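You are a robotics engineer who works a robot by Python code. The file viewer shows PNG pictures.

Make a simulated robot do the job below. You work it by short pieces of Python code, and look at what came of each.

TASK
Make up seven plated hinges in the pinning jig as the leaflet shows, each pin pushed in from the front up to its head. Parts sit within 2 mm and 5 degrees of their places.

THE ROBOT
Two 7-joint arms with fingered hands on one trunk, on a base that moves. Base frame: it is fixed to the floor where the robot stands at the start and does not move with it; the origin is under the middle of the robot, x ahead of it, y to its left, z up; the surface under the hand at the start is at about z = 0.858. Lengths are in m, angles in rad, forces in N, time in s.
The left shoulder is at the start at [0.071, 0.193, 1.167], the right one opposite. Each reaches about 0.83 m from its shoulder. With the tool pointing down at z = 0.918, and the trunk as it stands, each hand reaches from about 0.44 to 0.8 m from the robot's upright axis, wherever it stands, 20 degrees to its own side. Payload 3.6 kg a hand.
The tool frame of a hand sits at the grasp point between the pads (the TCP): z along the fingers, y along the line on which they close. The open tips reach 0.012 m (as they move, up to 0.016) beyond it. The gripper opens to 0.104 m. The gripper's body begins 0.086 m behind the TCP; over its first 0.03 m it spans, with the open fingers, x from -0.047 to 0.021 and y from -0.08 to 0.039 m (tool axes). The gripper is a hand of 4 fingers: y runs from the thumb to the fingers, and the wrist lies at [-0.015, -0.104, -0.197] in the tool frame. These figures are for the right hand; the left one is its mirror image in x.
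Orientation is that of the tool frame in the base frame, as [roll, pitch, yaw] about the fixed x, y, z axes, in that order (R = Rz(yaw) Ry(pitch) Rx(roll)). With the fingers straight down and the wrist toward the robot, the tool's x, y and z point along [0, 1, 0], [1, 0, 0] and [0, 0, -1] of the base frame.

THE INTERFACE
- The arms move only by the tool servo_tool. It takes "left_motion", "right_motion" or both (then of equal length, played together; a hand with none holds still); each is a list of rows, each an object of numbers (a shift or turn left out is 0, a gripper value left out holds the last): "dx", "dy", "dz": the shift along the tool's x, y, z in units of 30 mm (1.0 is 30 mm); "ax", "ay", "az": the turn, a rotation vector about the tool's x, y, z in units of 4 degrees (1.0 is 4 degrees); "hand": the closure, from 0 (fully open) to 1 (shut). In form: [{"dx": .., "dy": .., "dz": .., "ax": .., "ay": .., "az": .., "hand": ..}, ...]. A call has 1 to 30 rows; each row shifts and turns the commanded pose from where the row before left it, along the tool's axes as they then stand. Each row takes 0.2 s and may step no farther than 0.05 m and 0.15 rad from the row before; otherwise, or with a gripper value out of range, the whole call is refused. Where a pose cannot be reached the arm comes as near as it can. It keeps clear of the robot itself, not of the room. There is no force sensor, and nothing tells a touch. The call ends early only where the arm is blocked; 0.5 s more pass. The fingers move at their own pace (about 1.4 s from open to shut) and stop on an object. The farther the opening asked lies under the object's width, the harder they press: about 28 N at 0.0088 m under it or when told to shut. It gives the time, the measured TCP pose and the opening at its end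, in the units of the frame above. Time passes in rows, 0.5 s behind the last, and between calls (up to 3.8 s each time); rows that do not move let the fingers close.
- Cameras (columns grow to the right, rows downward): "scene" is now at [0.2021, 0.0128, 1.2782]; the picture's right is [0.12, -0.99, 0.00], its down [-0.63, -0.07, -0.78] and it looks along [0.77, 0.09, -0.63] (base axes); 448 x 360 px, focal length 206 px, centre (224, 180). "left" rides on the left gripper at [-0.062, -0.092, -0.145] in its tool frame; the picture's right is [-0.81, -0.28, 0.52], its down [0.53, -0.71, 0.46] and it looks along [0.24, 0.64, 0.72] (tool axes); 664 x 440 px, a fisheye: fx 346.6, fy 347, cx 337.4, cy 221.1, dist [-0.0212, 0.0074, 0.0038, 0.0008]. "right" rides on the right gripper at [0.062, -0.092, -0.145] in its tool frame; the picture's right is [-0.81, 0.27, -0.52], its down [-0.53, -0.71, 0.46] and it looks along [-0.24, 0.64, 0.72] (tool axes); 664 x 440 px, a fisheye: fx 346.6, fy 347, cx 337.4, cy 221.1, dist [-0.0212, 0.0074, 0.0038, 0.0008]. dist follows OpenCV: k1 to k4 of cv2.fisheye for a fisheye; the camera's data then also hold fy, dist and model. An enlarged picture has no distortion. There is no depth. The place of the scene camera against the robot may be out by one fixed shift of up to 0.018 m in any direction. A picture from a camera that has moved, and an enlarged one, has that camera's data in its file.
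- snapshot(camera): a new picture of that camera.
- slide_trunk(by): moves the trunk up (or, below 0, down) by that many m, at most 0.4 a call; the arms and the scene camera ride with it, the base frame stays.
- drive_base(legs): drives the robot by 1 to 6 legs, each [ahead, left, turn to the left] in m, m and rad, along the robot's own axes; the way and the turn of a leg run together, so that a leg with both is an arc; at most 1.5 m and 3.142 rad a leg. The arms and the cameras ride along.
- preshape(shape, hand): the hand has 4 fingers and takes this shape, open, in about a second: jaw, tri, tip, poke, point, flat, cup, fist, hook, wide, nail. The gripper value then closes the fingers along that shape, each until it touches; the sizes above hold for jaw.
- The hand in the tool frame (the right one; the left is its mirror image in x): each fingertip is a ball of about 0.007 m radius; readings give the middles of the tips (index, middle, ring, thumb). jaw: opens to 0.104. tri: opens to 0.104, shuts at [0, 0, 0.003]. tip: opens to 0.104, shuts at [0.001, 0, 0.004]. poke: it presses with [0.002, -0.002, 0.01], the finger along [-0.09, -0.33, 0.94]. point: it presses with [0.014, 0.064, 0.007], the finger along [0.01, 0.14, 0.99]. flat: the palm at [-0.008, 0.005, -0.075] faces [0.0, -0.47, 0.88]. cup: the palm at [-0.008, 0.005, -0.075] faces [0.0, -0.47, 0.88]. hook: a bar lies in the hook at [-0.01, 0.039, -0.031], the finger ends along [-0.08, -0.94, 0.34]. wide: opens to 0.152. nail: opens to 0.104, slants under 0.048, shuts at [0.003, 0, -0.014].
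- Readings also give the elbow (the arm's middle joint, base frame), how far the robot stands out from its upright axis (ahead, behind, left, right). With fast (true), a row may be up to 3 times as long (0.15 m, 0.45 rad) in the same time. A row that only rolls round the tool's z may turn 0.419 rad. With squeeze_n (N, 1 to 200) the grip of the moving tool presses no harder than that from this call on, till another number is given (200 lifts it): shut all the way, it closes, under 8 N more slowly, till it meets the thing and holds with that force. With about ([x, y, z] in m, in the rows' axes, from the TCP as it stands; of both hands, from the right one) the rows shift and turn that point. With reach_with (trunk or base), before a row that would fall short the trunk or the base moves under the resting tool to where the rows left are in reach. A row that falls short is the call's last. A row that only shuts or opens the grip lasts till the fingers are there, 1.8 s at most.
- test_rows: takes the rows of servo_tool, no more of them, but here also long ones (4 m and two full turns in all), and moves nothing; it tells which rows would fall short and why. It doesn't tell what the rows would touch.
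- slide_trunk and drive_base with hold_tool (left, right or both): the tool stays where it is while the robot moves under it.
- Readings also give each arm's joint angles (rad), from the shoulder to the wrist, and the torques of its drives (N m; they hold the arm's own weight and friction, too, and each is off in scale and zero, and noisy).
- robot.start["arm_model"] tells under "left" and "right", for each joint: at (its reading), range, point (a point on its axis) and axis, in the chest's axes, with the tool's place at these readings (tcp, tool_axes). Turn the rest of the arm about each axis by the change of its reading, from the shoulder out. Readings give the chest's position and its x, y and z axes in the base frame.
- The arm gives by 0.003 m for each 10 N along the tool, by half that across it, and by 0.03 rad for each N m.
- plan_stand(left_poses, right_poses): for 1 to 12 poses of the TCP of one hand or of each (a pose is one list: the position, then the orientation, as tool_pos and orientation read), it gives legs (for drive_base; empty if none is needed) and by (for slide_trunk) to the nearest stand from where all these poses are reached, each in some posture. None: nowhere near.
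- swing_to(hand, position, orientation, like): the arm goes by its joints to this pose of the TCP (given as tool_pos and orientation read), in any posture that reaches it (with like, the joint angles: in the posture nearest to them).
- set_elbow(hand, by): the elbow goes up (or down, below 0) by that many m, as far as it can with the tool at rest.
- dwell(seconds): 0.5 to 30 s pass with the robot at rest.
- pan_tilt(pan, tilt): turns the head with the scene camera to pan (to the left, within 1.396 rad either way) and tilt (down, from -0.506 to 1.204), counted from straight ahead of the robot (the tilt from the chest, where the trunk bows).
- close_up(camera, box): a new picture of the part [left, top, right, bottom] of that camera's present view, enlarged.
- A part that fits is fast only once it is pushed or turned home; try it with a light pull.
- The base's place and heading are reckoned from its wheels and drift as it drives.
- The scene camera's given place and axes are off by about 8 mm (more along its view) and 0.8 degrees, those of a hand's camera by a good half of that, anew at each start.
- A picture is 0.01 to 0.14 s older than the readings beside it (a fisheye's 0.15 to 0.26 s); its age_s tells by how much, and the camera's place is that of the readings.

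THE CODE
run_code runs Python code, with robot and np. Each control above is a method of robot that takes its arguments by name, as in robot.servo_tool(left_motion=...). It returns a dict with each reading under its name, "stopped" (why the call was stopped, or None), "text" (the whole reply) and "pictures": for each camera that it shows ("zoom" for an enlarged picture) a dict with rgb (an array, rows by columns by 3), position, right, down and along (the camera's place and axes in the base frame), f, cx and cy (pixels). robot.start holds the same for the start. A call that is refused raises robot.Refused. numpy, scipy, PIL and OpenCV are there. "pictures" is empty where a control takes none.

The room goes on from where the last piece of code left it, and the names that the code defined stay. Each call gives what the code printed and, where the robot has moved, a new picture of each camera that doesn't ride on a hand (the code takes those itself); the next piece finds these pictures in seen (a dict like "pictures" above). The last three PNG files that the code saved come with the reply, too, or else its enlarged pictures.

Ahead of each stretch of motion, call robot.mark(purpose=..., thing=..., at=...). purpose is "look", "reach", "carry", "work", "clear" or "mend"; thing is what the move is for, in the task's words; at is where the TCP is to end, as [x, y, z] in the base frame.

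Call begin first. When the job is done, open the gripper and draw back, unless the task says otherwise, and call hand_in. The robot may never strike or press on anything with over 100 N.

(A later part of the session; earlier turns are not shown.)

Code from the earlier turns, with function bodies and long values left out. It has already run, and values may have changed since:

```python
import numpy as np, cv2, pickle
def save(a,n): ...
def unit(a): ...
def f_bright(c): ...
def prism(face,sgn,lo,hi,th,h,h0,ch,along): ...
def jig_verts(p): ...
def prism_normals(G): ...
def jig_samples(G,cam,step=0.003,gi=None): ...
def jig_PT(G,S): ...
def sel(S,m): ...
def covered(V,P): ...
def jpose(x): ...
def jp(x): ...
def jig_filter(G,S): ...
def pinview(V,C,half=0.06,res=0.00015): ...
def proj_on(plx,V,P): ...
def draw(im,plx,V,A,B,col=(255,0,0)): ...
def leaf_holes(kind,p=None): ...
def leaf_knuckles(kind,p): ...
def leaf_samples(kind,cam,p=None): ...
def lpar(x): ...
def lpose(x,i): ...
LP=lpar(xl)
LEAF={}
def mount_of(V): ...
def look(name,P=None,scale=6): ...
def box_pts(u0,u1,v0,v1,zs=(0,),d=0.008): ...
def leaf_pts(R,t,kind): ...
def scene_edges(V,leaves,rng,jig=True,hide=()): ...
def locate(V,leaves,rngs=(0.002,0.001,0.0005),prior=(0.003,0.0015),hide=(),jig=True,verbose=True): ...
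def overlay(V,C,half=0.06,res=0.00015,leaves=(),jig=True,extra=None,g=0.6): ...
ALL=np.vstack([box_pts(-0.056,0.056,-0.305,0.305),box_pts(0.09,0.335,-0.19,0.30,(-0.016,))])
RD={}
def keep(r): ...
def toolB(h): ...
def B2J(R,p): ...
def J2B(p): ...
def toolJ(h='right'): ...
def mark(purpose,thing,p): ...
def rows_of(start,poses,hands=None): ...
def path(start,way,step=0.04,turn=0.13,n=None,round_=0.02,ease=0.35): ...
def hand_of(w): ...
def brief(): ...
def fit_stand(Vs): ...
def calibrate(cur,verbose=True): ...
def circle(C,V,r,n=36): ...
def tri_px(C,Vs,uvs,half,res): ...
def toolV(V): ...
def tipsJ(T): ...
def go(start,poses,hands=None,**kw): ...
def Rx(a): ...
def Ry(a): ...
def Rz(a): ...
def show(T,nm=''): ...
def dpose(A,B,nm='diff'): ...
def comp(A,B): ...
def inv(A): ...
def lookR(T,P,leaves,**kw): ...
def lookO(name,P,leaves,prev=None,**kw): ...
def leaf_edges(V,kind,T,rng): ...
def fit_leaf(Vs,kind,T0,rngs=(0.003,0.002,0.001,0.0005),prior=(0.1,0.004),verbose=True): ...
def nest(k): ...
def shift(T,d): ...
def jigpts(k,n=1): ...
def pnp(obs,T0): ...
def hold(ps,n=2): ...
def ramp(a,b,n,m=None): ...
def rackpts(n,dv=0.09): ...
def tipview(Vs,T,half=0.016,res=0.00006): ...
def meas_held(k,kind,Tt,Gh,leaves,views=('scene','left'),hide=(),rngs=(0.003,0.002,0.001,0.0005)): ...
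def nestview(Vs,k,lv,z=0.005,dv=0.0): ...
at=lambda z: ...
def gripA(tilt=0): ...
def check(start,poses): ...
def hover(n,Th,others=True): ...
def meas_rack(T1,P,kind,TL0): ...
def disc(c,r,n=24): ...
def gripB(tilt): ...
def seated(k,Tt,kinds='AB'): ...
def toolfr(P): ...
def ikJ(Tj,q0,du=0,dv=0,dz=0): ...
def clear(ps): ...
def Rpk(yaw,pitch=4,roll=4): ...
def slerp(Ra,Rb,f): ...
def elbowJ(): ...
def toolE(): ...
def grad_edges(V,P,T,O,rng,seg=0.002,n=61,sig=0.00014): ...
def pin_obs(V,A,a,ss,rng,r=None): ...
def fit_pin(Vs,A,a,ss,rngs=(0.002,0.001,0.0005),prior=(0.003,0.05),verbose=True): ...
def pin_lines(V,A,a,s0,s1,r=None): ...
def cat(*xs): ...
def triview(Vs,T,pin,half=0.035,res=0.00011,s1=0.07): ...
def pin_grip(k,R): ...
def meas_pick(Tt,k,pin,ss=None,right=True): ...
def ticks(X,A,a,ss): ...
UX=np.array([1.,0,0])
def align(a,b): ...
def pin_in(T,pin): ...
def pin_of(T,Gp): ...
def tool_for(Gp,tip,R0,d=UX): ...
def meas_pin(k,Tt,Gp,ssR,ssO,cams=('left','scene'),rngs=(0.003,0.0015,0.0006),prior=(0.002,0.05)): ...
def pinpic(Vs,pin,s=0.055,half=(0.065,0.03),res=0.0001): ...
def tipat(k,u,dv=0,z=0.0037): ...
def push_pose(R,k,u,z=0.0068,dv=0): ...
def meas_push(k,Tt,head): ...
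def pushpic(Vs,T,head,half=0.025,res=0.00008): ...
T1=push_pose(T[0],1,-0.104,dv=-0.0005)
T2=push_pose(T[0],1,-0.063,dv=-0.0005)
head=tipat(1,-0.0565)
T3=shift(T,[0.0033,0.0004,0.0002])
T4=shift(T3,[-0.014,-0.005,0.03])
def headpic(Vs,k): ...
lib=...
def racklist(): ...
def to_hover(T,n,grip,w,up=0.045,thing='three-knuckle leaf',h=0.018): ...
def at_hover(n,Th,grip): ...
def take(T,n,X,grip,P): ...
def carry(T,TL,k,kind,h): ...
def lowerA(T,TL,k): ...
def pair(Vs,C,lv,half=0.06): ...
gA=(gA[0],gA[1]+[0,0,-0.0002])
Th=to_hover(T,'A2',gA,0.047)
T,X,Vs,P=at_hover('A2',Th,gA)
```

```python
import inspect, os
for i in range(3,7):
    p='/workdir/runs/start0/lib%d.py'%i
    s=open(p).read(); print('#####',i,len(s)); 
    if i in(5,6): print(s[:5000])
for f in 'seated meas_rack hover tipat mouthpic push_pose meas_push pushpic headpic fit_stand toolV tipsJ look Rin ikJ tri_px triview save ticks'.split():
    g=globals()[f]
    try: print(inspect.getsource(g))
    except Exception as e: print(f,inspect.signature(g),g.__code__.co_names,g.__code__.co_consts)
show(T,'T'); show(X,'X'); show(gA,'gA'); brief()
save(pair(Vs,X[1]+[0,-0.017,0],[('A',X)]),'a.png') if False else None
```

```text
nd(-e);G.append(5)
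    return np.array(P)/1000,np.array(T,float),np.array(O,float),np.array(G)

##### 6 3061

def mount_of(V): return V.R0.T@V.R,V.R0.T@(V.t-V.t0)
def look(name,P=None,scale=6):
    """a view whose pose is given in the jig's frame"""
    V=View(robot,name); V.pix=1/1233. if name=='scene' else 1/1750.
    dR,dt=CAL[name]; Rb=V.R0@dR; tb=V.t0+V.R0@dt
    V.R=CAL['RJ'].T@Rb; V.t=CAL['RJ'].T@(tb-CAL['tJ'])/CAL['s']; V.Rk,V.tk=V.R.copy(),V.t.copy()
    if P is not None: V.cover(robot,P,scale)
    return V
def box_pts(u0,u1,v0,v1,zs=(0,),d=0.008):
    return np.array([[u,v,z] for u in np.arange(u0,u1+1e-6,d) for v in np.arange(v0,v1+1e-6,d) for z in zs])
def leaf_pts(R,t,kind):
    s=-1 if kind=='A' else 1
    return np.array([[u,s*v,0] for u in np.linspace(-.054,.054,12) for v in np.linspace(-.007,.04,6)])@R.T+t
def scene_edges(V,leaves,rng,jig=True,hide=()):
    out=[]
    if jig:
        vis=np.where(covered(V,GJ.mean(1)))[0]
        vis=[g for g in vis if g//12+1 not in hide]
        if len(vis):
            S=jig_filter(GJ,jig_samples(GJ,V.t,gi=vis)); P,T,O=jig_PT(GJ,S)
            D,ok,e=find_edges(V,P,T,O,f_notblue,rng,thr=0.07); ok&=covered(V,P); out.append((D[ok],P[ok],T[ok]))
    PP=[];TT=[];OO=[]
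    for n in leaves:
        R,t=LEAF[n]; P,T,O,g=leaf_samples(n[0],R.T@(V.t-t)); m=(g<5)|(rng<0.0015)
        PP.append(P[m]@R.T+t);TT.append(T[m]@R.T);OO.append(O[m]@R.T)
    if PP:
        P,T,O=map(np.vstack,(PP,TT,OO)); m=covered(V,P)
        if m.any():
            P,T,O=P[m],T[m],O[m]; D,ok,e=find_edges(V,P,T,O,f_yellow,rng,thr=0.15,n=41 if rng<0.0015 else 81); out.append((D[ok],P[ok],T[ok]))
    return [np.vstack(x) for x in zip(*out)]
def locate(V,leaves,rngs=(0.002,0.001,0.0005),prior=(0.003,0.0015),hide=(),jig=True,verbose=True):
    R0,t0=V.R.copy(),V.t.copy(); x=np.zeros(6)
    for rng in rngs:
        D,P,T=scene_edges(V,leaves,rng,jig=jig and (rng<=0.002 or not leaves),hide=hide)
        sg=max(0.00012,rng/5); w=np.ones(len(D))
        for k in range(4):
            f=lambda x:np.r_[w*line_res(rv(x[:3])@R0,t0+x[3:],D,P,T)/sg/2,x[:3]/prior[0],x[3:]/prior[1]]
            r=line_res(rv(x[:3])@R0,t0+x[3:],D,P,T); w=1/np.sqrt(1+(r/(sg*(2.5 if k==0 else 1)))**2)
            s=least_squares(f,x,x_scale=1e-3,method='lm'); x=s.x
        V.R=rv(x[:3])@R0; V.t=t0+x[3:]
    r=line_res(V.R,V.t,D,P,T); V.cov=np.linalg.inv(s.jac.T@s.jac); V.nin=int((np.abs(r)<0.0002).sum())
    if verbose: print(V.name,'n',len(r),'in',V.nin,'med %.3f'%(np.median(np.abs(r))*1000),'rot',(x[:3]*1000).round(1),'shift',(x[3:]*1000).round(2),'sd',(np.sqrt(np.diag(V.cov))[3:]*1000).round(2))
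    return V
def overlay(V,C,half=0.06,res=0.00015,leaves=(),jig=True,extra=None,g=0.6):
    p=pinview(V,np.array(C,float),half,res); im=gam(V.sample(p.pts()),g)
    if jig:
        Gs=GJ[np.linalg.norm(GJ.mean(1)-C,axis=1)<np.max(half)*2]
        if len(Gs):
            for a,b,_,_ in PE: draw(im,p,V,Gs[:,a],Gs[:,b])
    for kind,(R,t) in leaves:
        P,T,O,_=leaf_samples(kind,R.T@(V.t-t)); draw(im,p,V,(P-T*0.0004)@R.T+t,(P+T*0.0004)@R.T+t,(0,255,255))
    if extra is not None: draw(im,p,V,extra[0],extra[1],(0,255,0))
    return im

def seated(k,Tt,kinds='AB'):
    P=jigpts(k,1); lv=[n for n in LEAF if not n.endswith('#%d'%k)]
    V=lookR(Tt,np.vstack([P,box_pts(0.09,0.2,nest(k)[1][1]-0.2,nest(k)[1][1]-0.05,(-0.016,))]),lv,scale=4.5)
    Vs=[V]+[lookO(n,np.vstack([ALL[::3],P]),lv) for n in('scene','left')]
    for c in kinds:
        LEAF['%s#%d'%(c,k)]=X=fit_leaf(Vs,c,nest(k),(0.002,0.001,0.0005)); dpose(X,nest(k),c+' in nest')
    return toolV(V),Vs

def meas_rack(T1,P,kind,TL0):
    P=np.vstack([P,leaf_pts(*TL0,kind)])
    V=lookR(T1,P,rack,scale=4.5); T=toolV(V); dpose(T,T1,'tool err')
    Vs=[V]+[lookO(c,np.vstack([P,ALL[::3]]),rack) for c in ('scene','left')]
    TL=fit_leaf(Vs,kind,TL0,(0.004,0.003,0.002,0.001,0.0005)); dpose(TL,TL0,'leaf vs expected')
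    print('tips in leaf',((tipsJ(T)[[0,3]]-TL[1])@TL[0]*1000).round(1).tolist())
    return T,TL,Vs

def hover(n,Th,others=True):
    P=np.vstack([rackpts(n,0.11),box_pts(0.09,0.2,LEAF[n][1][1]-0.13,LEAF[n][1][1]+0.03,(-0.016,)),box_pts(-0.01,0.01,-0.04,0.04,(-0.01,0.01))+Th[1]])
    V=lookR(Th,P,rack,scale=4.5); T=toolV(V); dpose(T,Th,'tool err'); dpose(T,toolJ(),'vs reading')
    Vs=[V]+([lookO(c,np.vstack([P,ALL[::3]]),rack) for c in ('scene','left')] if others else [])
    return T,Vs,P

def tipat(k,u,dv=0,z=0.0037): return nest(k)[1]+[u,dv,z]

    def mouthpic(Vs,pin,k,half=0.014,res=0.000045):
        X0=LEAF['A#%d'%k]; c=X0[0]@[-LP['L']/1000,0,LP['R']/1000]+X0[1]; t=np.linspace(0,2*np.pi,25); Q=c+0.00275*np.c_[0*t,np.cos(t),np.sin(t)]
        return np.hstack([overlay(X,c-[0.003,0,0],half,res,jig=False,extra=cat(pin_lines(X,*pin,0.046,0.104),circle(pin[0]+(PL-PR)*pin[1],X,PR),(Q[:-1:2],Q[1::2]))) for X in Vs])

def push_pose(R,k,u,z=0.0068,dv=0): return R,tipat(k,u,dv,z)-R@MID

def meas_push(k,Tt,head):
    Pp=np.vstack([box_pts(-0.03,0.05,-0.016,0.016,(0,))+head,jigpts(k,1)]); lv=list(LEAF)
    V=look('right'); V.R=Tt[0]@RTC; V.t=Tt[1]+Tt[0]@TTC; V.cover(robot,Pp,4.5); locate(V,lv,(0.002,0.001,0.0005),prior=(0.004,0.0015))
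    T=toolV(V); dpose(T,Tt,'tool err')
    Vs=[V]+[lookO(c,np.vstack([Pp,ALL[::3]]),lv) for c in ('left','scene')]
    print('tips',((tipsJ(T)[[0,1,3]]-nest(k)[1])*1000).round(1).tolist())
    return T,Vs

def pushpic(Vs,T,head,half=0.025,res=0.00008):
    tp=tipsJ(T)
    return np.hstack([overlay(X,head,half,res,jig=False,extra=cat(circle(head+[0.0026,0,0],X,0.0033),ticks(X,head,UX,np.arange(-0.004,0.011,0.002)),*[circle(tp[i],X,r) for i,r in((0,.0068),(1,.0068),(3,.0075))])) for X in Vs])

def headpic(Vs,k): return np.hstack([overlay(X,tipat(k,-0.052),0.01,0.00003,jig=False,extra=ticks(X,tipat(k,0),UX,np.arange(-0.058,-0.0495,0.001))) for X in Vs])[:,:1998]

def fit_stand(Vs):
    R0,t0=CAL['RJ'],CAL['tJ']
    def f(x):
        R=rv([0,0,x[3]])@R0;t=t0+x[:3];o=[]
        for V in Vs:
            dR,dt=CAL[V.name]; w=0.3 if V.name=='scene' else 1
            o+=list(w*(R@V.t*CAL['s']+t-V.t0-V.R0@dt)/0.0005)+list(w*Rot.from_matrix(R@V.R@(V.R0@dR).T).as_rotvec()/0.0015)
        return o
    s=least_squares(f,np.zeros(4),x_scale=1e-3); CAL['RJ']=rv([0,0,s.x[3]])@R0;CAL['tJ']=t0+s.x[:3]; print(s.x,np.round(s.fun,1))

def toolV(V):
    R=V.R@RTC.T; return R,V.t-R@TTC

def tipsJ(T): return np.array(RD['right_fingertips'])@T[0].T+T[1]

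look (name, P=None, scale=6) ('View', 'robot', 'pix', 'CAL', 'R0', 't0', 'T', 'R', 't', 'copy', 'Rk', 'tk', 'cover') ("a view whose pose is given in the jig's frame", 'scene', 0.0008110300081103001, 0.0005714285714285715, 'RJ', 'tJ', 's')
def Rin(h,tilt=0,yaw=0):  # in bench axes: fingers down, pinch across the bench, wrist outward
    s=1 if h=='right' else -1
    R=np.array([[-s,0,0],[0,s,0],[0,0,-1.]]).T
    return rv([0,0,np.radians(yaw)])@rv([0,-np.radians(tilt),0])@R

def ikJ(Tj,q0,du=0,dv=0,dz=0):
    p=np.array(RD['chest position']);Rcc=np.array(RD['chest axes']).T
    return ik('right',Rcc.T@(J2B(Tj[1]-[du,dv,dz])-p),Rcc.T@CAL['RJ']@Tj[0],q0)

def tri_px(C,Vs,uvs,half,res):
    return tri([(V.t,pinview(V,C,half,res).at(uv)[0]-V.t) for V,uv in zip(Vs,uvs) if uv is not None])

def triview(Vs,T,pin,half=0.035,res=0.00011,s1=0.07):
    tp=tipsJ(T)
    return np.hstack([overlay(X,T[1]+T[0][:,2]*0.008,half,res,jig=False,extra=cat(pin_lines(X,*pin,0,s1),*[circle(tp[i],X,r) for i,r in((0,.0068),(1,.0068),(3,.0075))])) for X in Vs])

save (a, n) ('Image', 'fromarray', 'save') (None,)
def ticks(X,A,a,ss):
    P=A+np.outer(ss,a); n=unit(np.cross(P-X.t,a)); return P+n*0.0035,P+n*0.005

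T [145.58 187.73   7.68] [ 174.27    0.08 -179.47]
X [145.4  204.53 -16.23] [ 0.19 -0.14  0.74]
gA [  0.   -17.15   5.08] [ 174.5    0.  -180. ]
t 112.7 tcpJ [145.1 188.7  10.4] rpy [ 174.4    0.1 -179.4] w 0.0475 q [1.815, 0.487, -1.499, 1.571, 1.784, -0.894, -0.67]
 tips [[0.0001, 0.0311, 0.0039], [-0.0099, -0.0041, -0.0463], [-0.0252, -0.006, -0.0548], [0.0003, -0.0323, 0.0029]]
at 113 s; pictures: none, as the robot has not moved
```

```python
T,TL,Vs=take(T,'A2',X,gA,P)
save(np.vstack([pair(Vs,TL[1]+[0,-0.017,0],[('A',TL)])]),'a.png'); save(tipview(Vs,T),'b.png')
```

```text
t 115.4 tcpJ [145.3 186.1  -9.2] rpy [ 174.4    0.1 -179. ] w 0.0371 q [1.777, 0.48, -1.501, 1.545, 1.777, -0.883, -0.712]
 tips [[0.0004, 0.0256, 0.0039], [-0.0088, -0.0038, -0.0527], [-0.0247, -0.0068, -0.0603], [-0.0006, -0.0269, 0.0032]]
right n 379 in 302 med 0.094 rot [-0.4  0.9  4.8] shift [ 0.67 -0.95  0.27] sd [0.17 0.12 0.15]
tool err [ 0.05 -0.71  0.18] [-0.02  0.05  0.27]
scene n 2146 in 1786 med 0.084 rot [ 0.8 -0.3  0.3] shift [0.07 0.08 0.42] sd [0.05 0.06 0.05]
leaf [('right', 90, 84), ('scene', 122, 114)] med 0.073 sd [0.23 0.08 0.06] [0.06 0.04 0.08]
leaf moved [ 0.29 -1.   -0.05] [ 0.08 -0.07 -0.18]
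tips in leaf [[-0.8, 9.0, 3.9], [0.6, -43.3, -0.4]] pinch centre in leaf [ -0.2 -16.5   1.7]
at 115 s; pictures: scene, a.png, b.png
```

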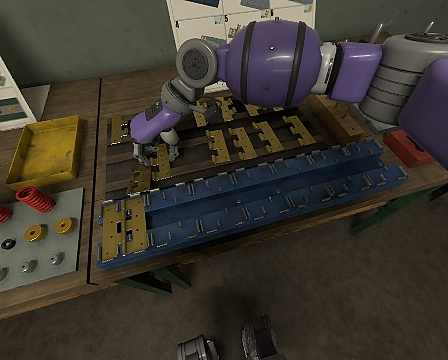

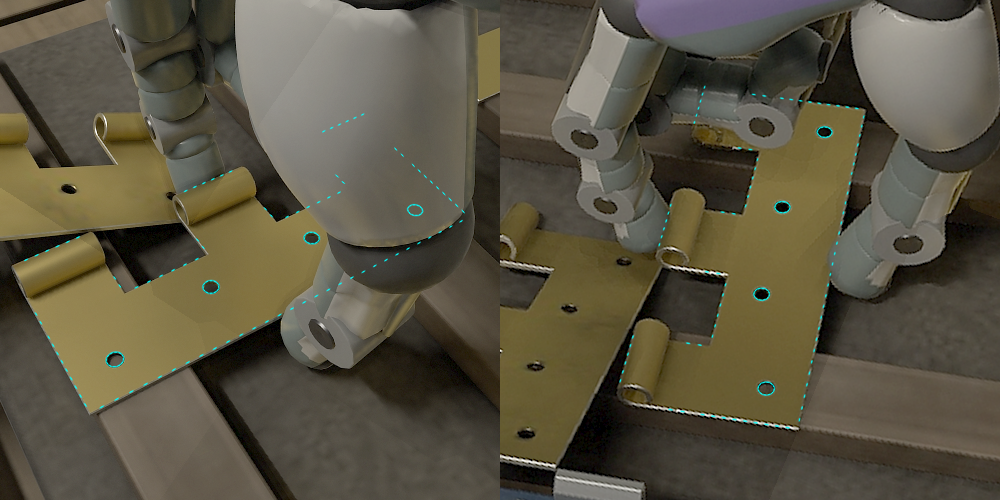

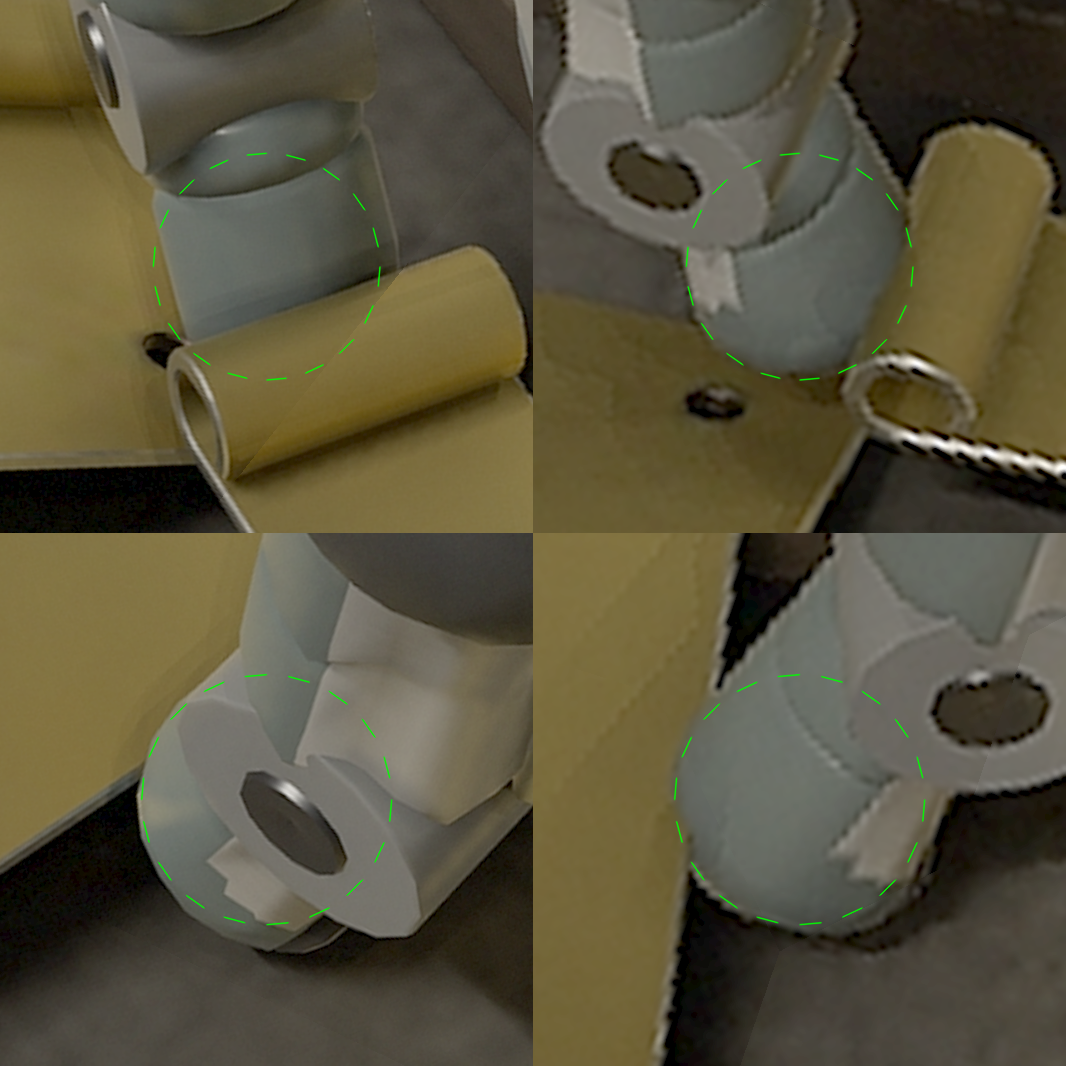

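```python
X1=LEAF['A1']; show(X1,'A1'); print(LP)
for u in (-0.051,-0.03,-0.01,0,0.01,0.03,0.051):
    p=X1[0]@[u,-0.0372,0]+X1[1]; print(u,(TL[0].T@(p-TL[1])*1000).round(1))
```

```text
A1 [101.97 245.41  -6.35] [ 0.06 22.73 -0.73]
{'L': np.float64(50.9683730745687), 'W': np.float64(37.26629075559313), 'wi': np.float64(13.500855355412742), 't': 1.1, 'R': np.float64(3.8336332777467304), 'k0': np.float64(9.690543950817453), 'k1': np.float64(10.759238149725482), 'k2': np.float64(30.097686896700214), 'k3': np.float64(31.661788740003274), 'ha': np.float64(41.129076628332015), 'hb': np.float64(14.040534171088472), 'hy0': 28.4, 'hy1': np.float64(22.38119697153732), 'hr': np.float64(1.8154534798905446)}
-0.051 [-91.1   6.3  29.9]
-0.03 [-71.7   5.8  21.7]
-0.01 [-53.3   5.4  13.9]
0 [-44.1   5.2  10. ]
0.01 [-34.9   4.9   6.1]
0.03 [-16.5   4.5  -1.6]
0.051 [ 2.8  4.  -9.8]
at 115 s; pictures: none, as the robot has not moved
```

```python
src='''
def carry(T,TL,k,kind,h,first=(0,0,0.014),zc=0.038,views=('scene','left')):
    Gh=comp(inv(T),TL); Tt=comp(shift(nest(k),[0,0,h]),inv(Gh)); d=unit(np.r_[(Tt[1]-T[1])[:2],0]); p1=T[1]+first
    mark('carry',('three' if kind=='A' else 'two')+'-knuckle leaf to nest %d'%k,Tt[1]-[0,0,h-(0 if kind=='A' else 0.015)])
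    way=[(T[0],p1),(slerp(T[0],Tt[0],0.3),np.r_[p1[:2]+d[:2]*0.012,zc]),(Tt[0],np.r_[Tt[1][:2]-d[:2]*0.018,zc]),Tt]
    ps=hold(path(T,way,step=0.028,round_=0.02,ease=0.85),4)
    assert check(T,ps)
    go(T,ps); brief()
    assert RD['right_grip_width']>0.015,'leaf lost'
    T,TL,Vs=meas_held(k,kind,Tt,Gh,list(LEAF),views=views)
    return T,TL,Vs
'''
open('/workdir/runs/start0/lib21.py','w').write(src); exec(src)
T,TL,Vs=carry(T,TL,2,'A',0.016,first=(0,-0.003,0.018))
save(nestview(Vs,2,[('A',TL)],z=0.01,dv=-0.015)[:,:2000],'a.png')
```

```text
t 118.3 tcpJ [ -0.6 158.   23.7] rpy [ 174.6    0.  -179.6] w 0.0369 q [1.838, 0.757, -1.592, 2.224, 1.44, -0.799, -0.157]
 tips [[0.0004, 0.0256, 0.0039], [-0.0089, -0.0032, -0.0569], [-0.0254, -0.0055, -0.0643], [-0.0006, -0.0269, 0.0032]]
right n 279 in 213 med 0.096 rot [ 1.5 -0.9 -0.8] shift [-0.46  0.18 -0.61] sd [0.14 0.18 0.33]
tool err [-0.25  0.34 -0.39] [ 0.09 -0.05 -0.05]
scene n 1589 in 1274 med 0.089 rot [ 0.5 -0.1  0.2] shift [0.18 0.29 0.37] sd [0.05 0.07 0.05]
left n 1131 in 851 med 0.105 rot [ 0.7 -1.4  0.4] shift [ 0.24  0.02 -0.21] sd [0.08 0.09 0.08]
leaf [('right', 88, 71), ('scene', 104, 88), ('left', 83, 69)] med 0.092 sd [0.18 0.06 0.06] [0.04 0.03 0.05]
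slip [-0.2  -0.24  0.24] [ 0.07 -0.62  0.54]
leaf vs nest [-0.43  0.11 15.87] [ 0.16 -0.67  0.49]
at 118 s; pictures: scene, a.png
```

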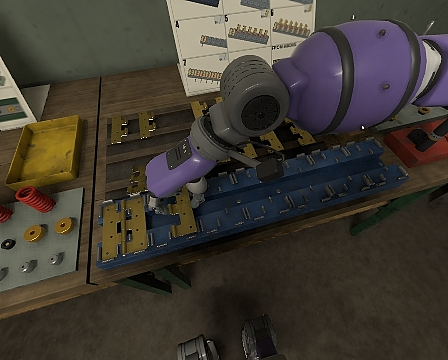

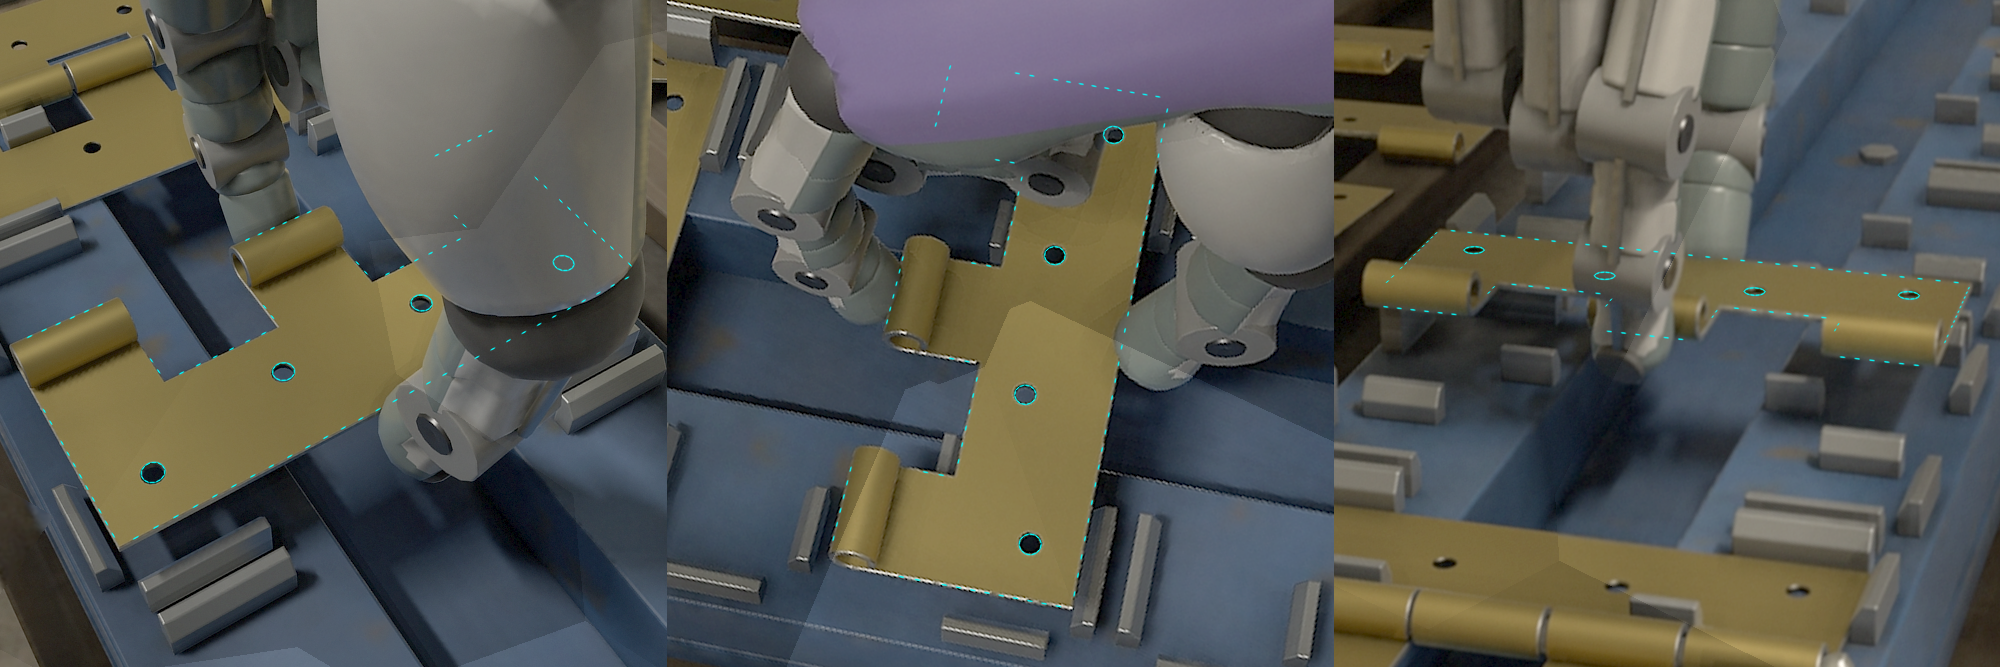

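```python
T,TL,Vs=lowerA(T,TL,2)
save(nestview(Vs,2,[('A',TL)],z=0.0,dv=-0.015)[:,:2000],'a.png')
```

```text
t 120.0 tcpJ [  1.2 158.7   7.5] rpy [175.   -0.6 179.9] w 0.0369 q [1.806, 0.749, -1.607, 2.203, 1.41, -0.787, -0.159]
 tips [[0.0004, 0.0256, 0.0039], [-0.0089, -0.0032, -0.0569], [-0.0254, -0.0055, -0.0643], [-0.0006, -0.0269, 0.0032]]
right n 274 in 223 med 0.094 rot [-4.5 -1.1  0.2] shift [0.31 1.14 0.68] sd [0.12 0.15 0.33]
tool err [0.45 0.52 0.29] [-0.26 -0.06  0.01]
scene n 1588 in 1268 med 0.090 rot [ 0.5 -0.2  0.2] shift [0.18 0.28 0.35] sd [0.05 0.07 0.05]
leaf [('right', 81, 77), ('scene', 102, 98)] med 0.056 sd [0.31 0.15 0.07] [0.05 0.04 0.09]
slip [-0.13 -0.14  0.06] [ 0.29 -0.43  0.01]
leaf vs nest [0.32 0.35 0.37] [ 0.03 -0.49  0.02]
at 120 s; pictures: scene, a.png
```

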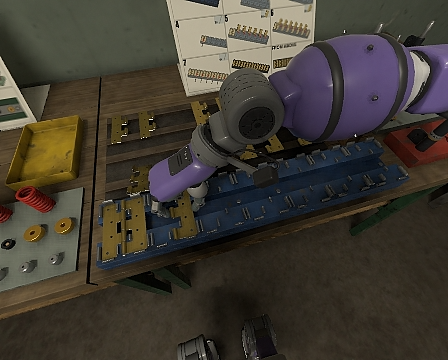

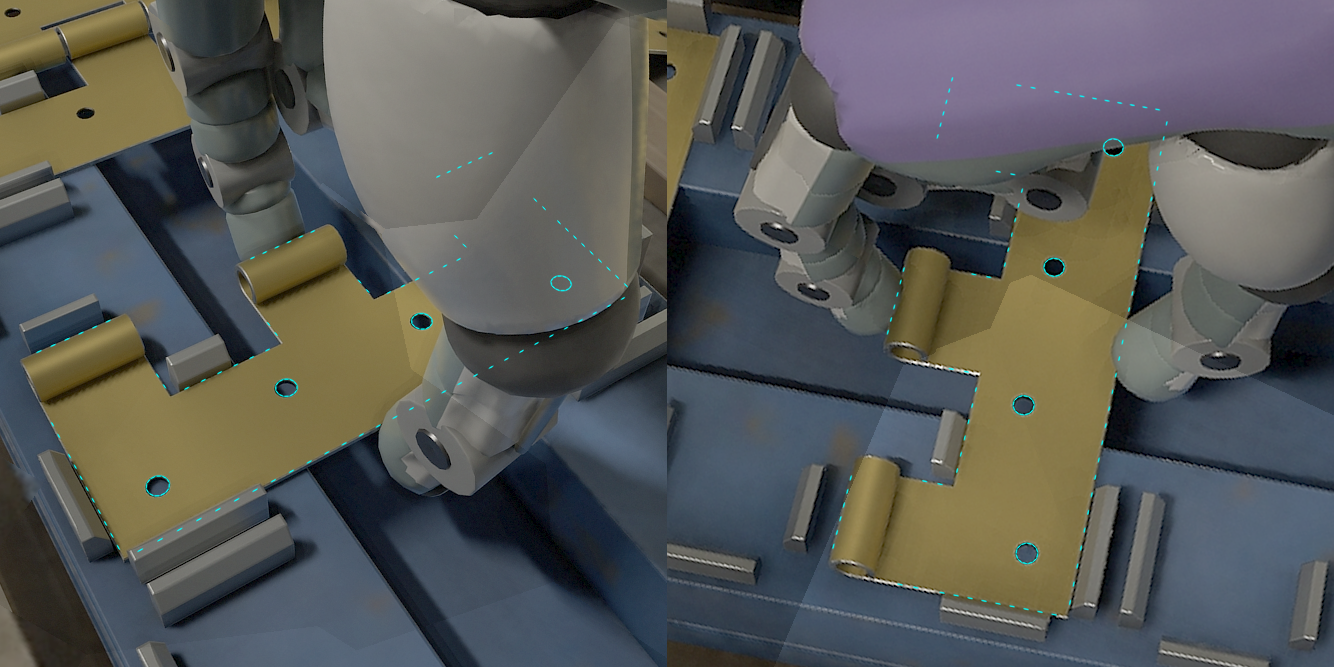

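```python
mark('clear','three-knuckle leaf in nest 2',T[1]+[0,0,0.03])
go(T,[T],[hand_of(0.046)],squeeze_n=200); brief()
LEAF['A#2']=nest(2)
lv=[n for n in LEAF if n not in('A1','A#2')]
P=np.vstack([leaf_pts(*LEAF['A1'],'A'),jigpts(2,1)])
V=lookR(T,P,lv,scale=4.5); T=toolV(V)
Vs=[V]+[lookO(c,np.vstack([P,ALL[::3]]),lv) for c in('scene','left')]
LEAF['A#2']=X=fit_leaf(Vs,'A',nest(2),(0.002,0.001,0.0005)); dpose(X,nest(2),'A in nest')
X1=fit_leaf(Vs,'A',LEAF['A1']); dpose(X1,LEAF['A1'],'A1 moved'); show(X1)
save(np.hstack([overlay(V,X1[1]+[0,-0.017,0],0.075,0.00023,leaves=[('A',X1)],jig=False) for V in Vs]),'a.png')
```

```text
t 121.5 tcpJ [  1.2 158.7   7.7] rpy [175.   -0.6 179.9] w 0.0447 q [1.806, 0.749, -1.607, 2.203, 1.412, -0.787, -0.159]
 tips [[-0.0005, 0.0304, 0.0042], [-0.0089, -0.0039, -0.0482], [-0.0246, -0.0072, -0.0555], [-0.0012, -0.031, 0.0028]]
right n 253 in 196 med 0.097 rot [-0.   2.4 -0.1] shift [ 0.27 -0.18  0.51] sd [0.26 0.16 0.32]
scene n 1480 in 1179 med 0.095 rot [ 0.6 -0.1  0.1] shift [0.15 0.25 0.37] sd [0.05 0.07 0.06]
left n 1032 in 852 med 0.081 rot [ 0.8 -0.9  0.4] shift [ 0.29  0.17 -0.01] sd [0.08 0.08 0.08]
leaf [('right', 86, 77), ('scene', 104, 104), ('left', 57, 46)] med 0.068 sd [0.22 0.08 0.06] [0.04 0.03 0.06]
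A in nest [ 0.38  0.33 -0.35] [-0.07  0.04 -0.07]
leaf [('right', 25, 23), ('scene', 110, 87), ('left', 45, 35)] med 0.101 sd [0.19 0.05 0.1 ] [0.1  0.05 0.1 ]
A1 moved [ 0.25  0.01 -0.1 ] [ 0.32  0.05 -0.12]
 [102.22 245.43  -6.45] [ 0.41 22.79 -0.72]
at 122 s; pictures: scene, a.png
```

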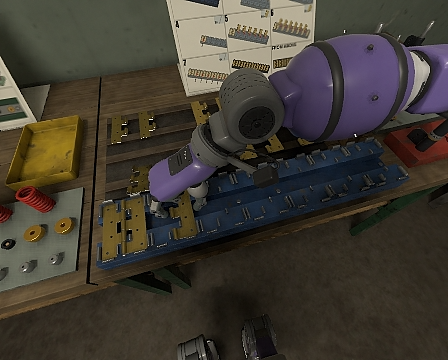

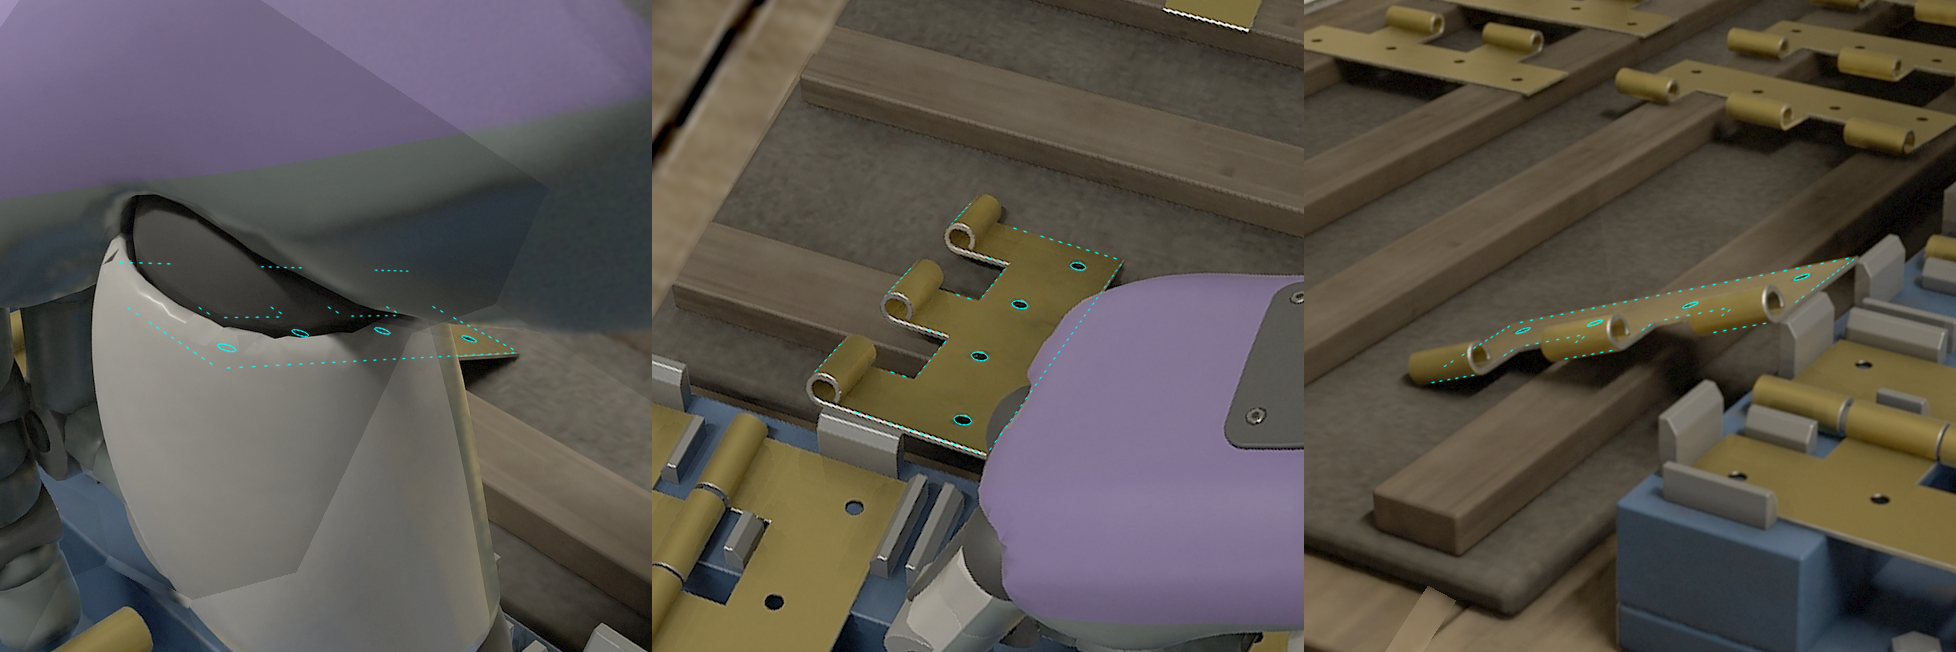

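```python
LEAF['A1']=X1
q=np.array(RD['right_joint angles'])
for t in (5,8,11,14):
    g=shift(gripA(t),[0,0,-0.0002]); Tg=comp(X1,g); Tn=comp(nest(3),g)
    show(Tg,'tilt %d'%t)
    print(check(T,[shift(T,[0,0,0.03]),shift(Tg,[0,0,0.02]),Tg,shift(Tg,[0,0,0.04]),shift(Tn,[0,0,0.03]),Tn]))
    try: print(ikJ(Tg,q),ikJ(Tn,q))
    except Exception as e: print(e)
print(robot.start['arm_model']['right'])
```

```text
tilt 5 [103.62 228.22  -1.77] [174.28 -17.81 178.74]
True
(array([ 1.5789,  0.3159, -1.2084,  1.4304,  1.7182, -1.1856, -0.5225]), np.float64(2.0372615101267148e-16), np.float64(0.7173745613358367)) (array([ 1.5199,  1.0701, -1.3172,  2.3227,  1.4583, -0.8594, -0.4687]), np.float64(8.133671458940589e-17), np.float64(0.19058002064315582))
tilt 8 [103.44 228.22  -1.71] [174.37 -14.83 178.43]
True
(array([ 1.5864,  0.3383, -1.2281,  1.486 ,  1.6798, -1.1448, -0.5005]), np.float64(2.2113621194628807e-16), np.float64(0.73971005167832)) (array([ 1.5135,  1.0869, -1.3267,  2.36  ,  1.3789, -0.8325, -0.4376]), np.float64(1.772727453208441e-16), np.float64(0.15323651813029704))
tilt 11 [103.25 228.23  -1.67] [174.44 -11.84 178.13]
True
(array([ 1.5945,  0.3594, -1.2487,  1.5396,  1.6375, -1.1051, -0.4761]), np.float64(1.859153776592424e-16), np.float64(0.7608035338354121)) (array([ 1.5035,  1.1024, -1.3351,  2.396 ,  1.2933, -0.809 , -0.4037]), np.float64(1.8296813083390366e-16), np.float64(0.11726877095226529))
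tilt 14 [103.06 228.23  -1.63] [174.49  -8.85 177.84]
True
(array([ 1.6028,  0.379 , -1.2693,  1.5913,  1.5904, -1.0674, -0.4488]), np.float64(1.6296392797867197e-16), np.float64(0.7804750519254176)) (array([ 1.49  ,  1.1168, -1.3426,  2.4304,  1.2019, -0.7887, -0.3673]), np.float64(1.1582924351323056e-16), np.float64(0.08283945289123196))
{'at': [2.23472, 0.94475, -0.82519, 2.30453, 1.59523, -2.00992, 1.2624], 'range': [[-1.15192, 2.96706], [-0.40143, 2.56563], [-2.56563, 2.56563], [0.03491, 2.51327], [-2.86234, 2.86234], [-2.00713, 2.00713], [-3.00197, 3.00197]], 'point': [[0.02, -0.1246, 0.0], [0.02, -0.1926, 0.0], [0.0632, -0.2685, 0.0338], [0.1655, -0.4329, 0.1389], [0.1515, -0.3626, 0.2037], [0.0984, -0.1937, 0.2875], [0.1483, -0.1937, 0.2645]], 'axis': [[0.0, -1.0, 0.0], [0.6162, 0.0, -0.7876], [0.4615, -0.8104, 0.361], [-0.8857, -0.3975, 0.2399], [-0.2712, 0.8623, 0.4276], [0.3983, -0.3038, 0.8655], [0.9084, -0.0001, -0.4181]], 'slides': [False, False, False, False, False, False, False], 'tcp': [0.2838, -0.1787, 0.1633], 'tool_axes': [[0.0002, 1.0, 0.0002], [0.8806, -0.0003, 0.4738], [0.4738, 0.0001, -0.8806]]}
at 122 s; pictures: scene
```

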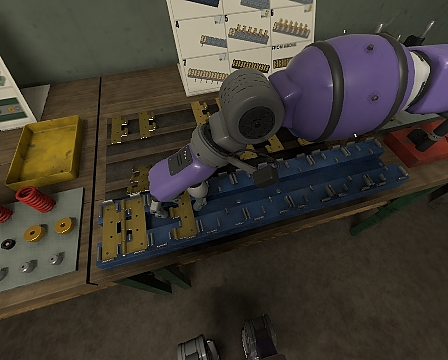

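```python
gA=shift(gripA(5),[0,0,-0.0002])
Th=to_hover(T,'A1',gA,0.047,thing='three-knuckle leaf that lies against the jig')
T,X,Vs,P=at_hover('A1',Th,gA)
save(pair(Vs,X[1]+[0,-0.017,0],[('A',X)]),'a.png')
```

```text
t 123.9 tcpJ [103.2 227.2  17.7] rpy [174.2 -17.5 178.6] w 0.0451 q [1.792, 0.367, -1.475, 1.463, 1.953, -1.012, -0.541]
 tips [[-0.0005, 0.0304, 0.0042], [-0.0089, -0.0039, -0.0482], [-0.0253, -0.0071, -0.0553], [-0.0012, -0.031, 0.0028]]
right n 526 in 434 med 0.091 rot [ 2.6 -6.4 -1.5] shift [-1.8  -0.79 -0.27] sd [0.12 0.13 0.1 ]
scene n 2162 in 1917 med 0.071 rot [ 0.3 -0.3  0. ] shift [0.23 0.35 0.3 ] sd [0.05 0.06 0.05]
leaf [('right', 84, 82), ('scene', 118, 89)] med 0.057 sd [0.21 0.08 0.11] [0.05 0.05 0.09]
leaf vs model [ 0.1  -0.03  0.04] [ 0.27 -0.17 -0.17]
tool err [-0.69 -0.43  0.13] [ 0.15 -0.37 -0.08]
vs reading [0.26 0.07 0.48] [ 0.07 -0.    0.07]
tips in leaf [[-7.1, 13.3, 20.3], [-6.5, -47.9, 16.0]]
at 124 s; pictures: scene, a.png
```

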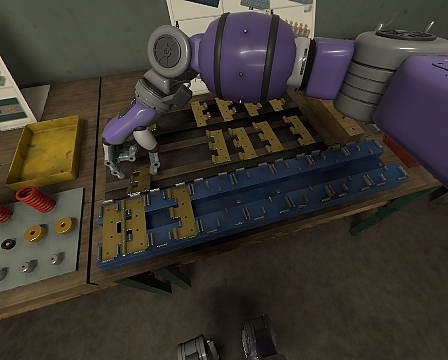

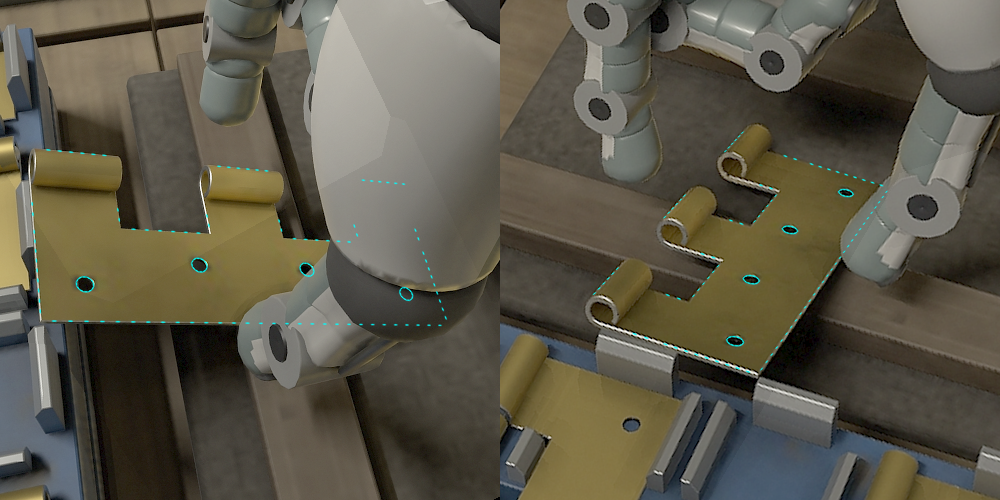

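```python
T,TL,Vs=take(T,'A1',X,gA,P)
save(pair(Vs,TL[1]+[0,-0.017,0],[('A',TL)]),'a.png')
```

```text
t 126.4 tcpJ [103.6 227.9   0.9] rpy [174.3 -17.9 178.7] w 0.0358 q [1.758, 0.353, -1.477, 1.428, 1.946, -1.009, -0.574]
 tips [[0.0, 0.0237, 0.0041], [-0.0088, -0.0029, -0.0535], [-0.0244, -0.0076, -0.0612], [0.0, -0.0271, 0.0031]]
right n 376 in 288 med 0.106 rot [-0.4  4.2  1.2] shift [0.96 0.47 0.98] sd [0.18 0.15 0.16]
tool err [0.21 0.43 0.84] [-0.02  0.24  0.07]
scene n 2060 in 1804 med 0.076 rot [ 0.5 -0.4  0.2] shift [0.06 0.28 0.32] sd [0.05 0.06 0.05]
leaf [('right', 86, 79), ('scene', 112, 91)] med 0.071 sd [0.19 0.07 0.11] [0.05 0.05 0.08]
leaf moved [ 0.17 -1.22  0.24] [ 0.37 -0.08 -1.38]
tips in leaf [[-0.4, 8.5, 3.7], [0.6, -42.2, 0.6]] pinch centre in leaf [  0.1 -15.1   2.2]
at 126 s; pictures: scene, a.png
```

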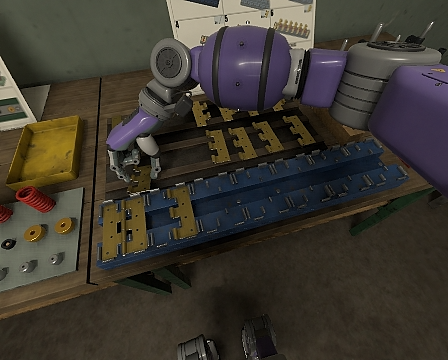

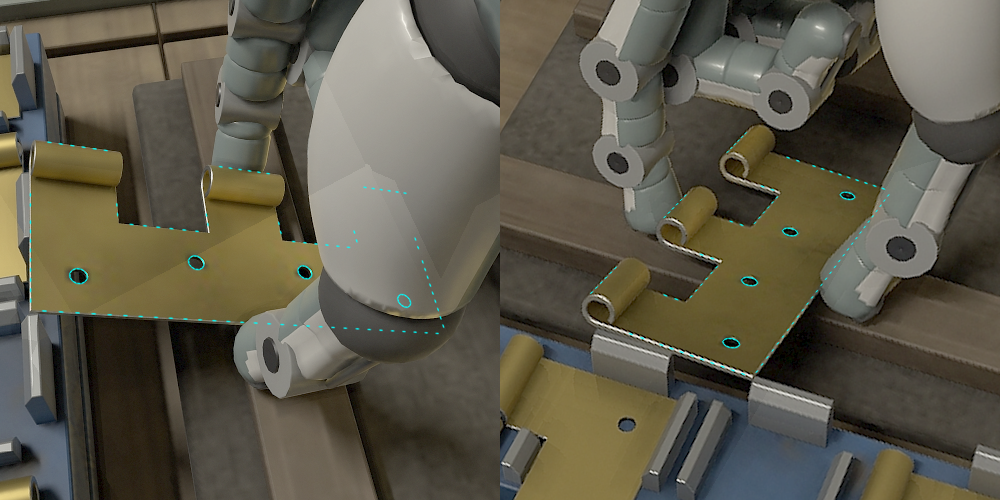

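```python
T,TL,Vs=carry(T,TL,3,'A',0.016,first=(0.002,0,0.018))
save(nestview(Vs,3,[('A',TL)],z=0.01,dv=-0.015)[:,:2000],'a.png')
```

```text
t 130.1 tcpJ [-0.4 71.7 23.1] rpy [ 175.3    4.4 -179.2] w 0.0002 q [1.84, 1.068, -1.593, 2.33, 1.557, -0.782, -0.443]
 tips [[0.0018, 0.0025, 0.0041], [-0.0084, -0.0022, -0.0557], [-0.0249, -0.0062, -0.0643], [-0.0004, -0.0069, 0.003]]
Traceback (most recent call last):
  File "code93", line 2, in <module>
    T,TL,Vs=carry(T,TL,3,'A',0.016,first=(0.002,0,0.018))
            ~~~~~^^^^^^^^^^^^^^^^^^^^^^^^^^^^^^^^^^^^^^^^
AssertionError: leaf lost
at 130 s; pictures: scene
```

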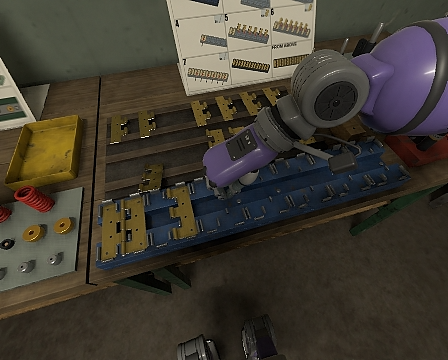

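```python
lv=[n for n in LEAF]
P=box_pts(0.04,0.2,0.12,0.28,(-0.016,0.0,0.015))
Vs=[lookO(c,np.vstack([P,ALL[::3]]),lv) for c in('scene','left')]
save(np.hstack([overlay(V,np.array([0.1,0.2,-0.01]),0.09,0.00018,jig=False) for V in Vs]),'a.png')
```

```text
scene n 1920 in 1597 med 0.084 rot [ 0.7 -0.2  0.2] shift [0.2  0.21 0.34] sd [0.04 0.06 0.05]
left n 1237 in 1056 med 0.080 rot [ 0.8 -1.   0.5] shift [ 0.27  0.07 -0.08] sd [0.08 0.08 0.07]
at 130 s; pictures: a.png
```

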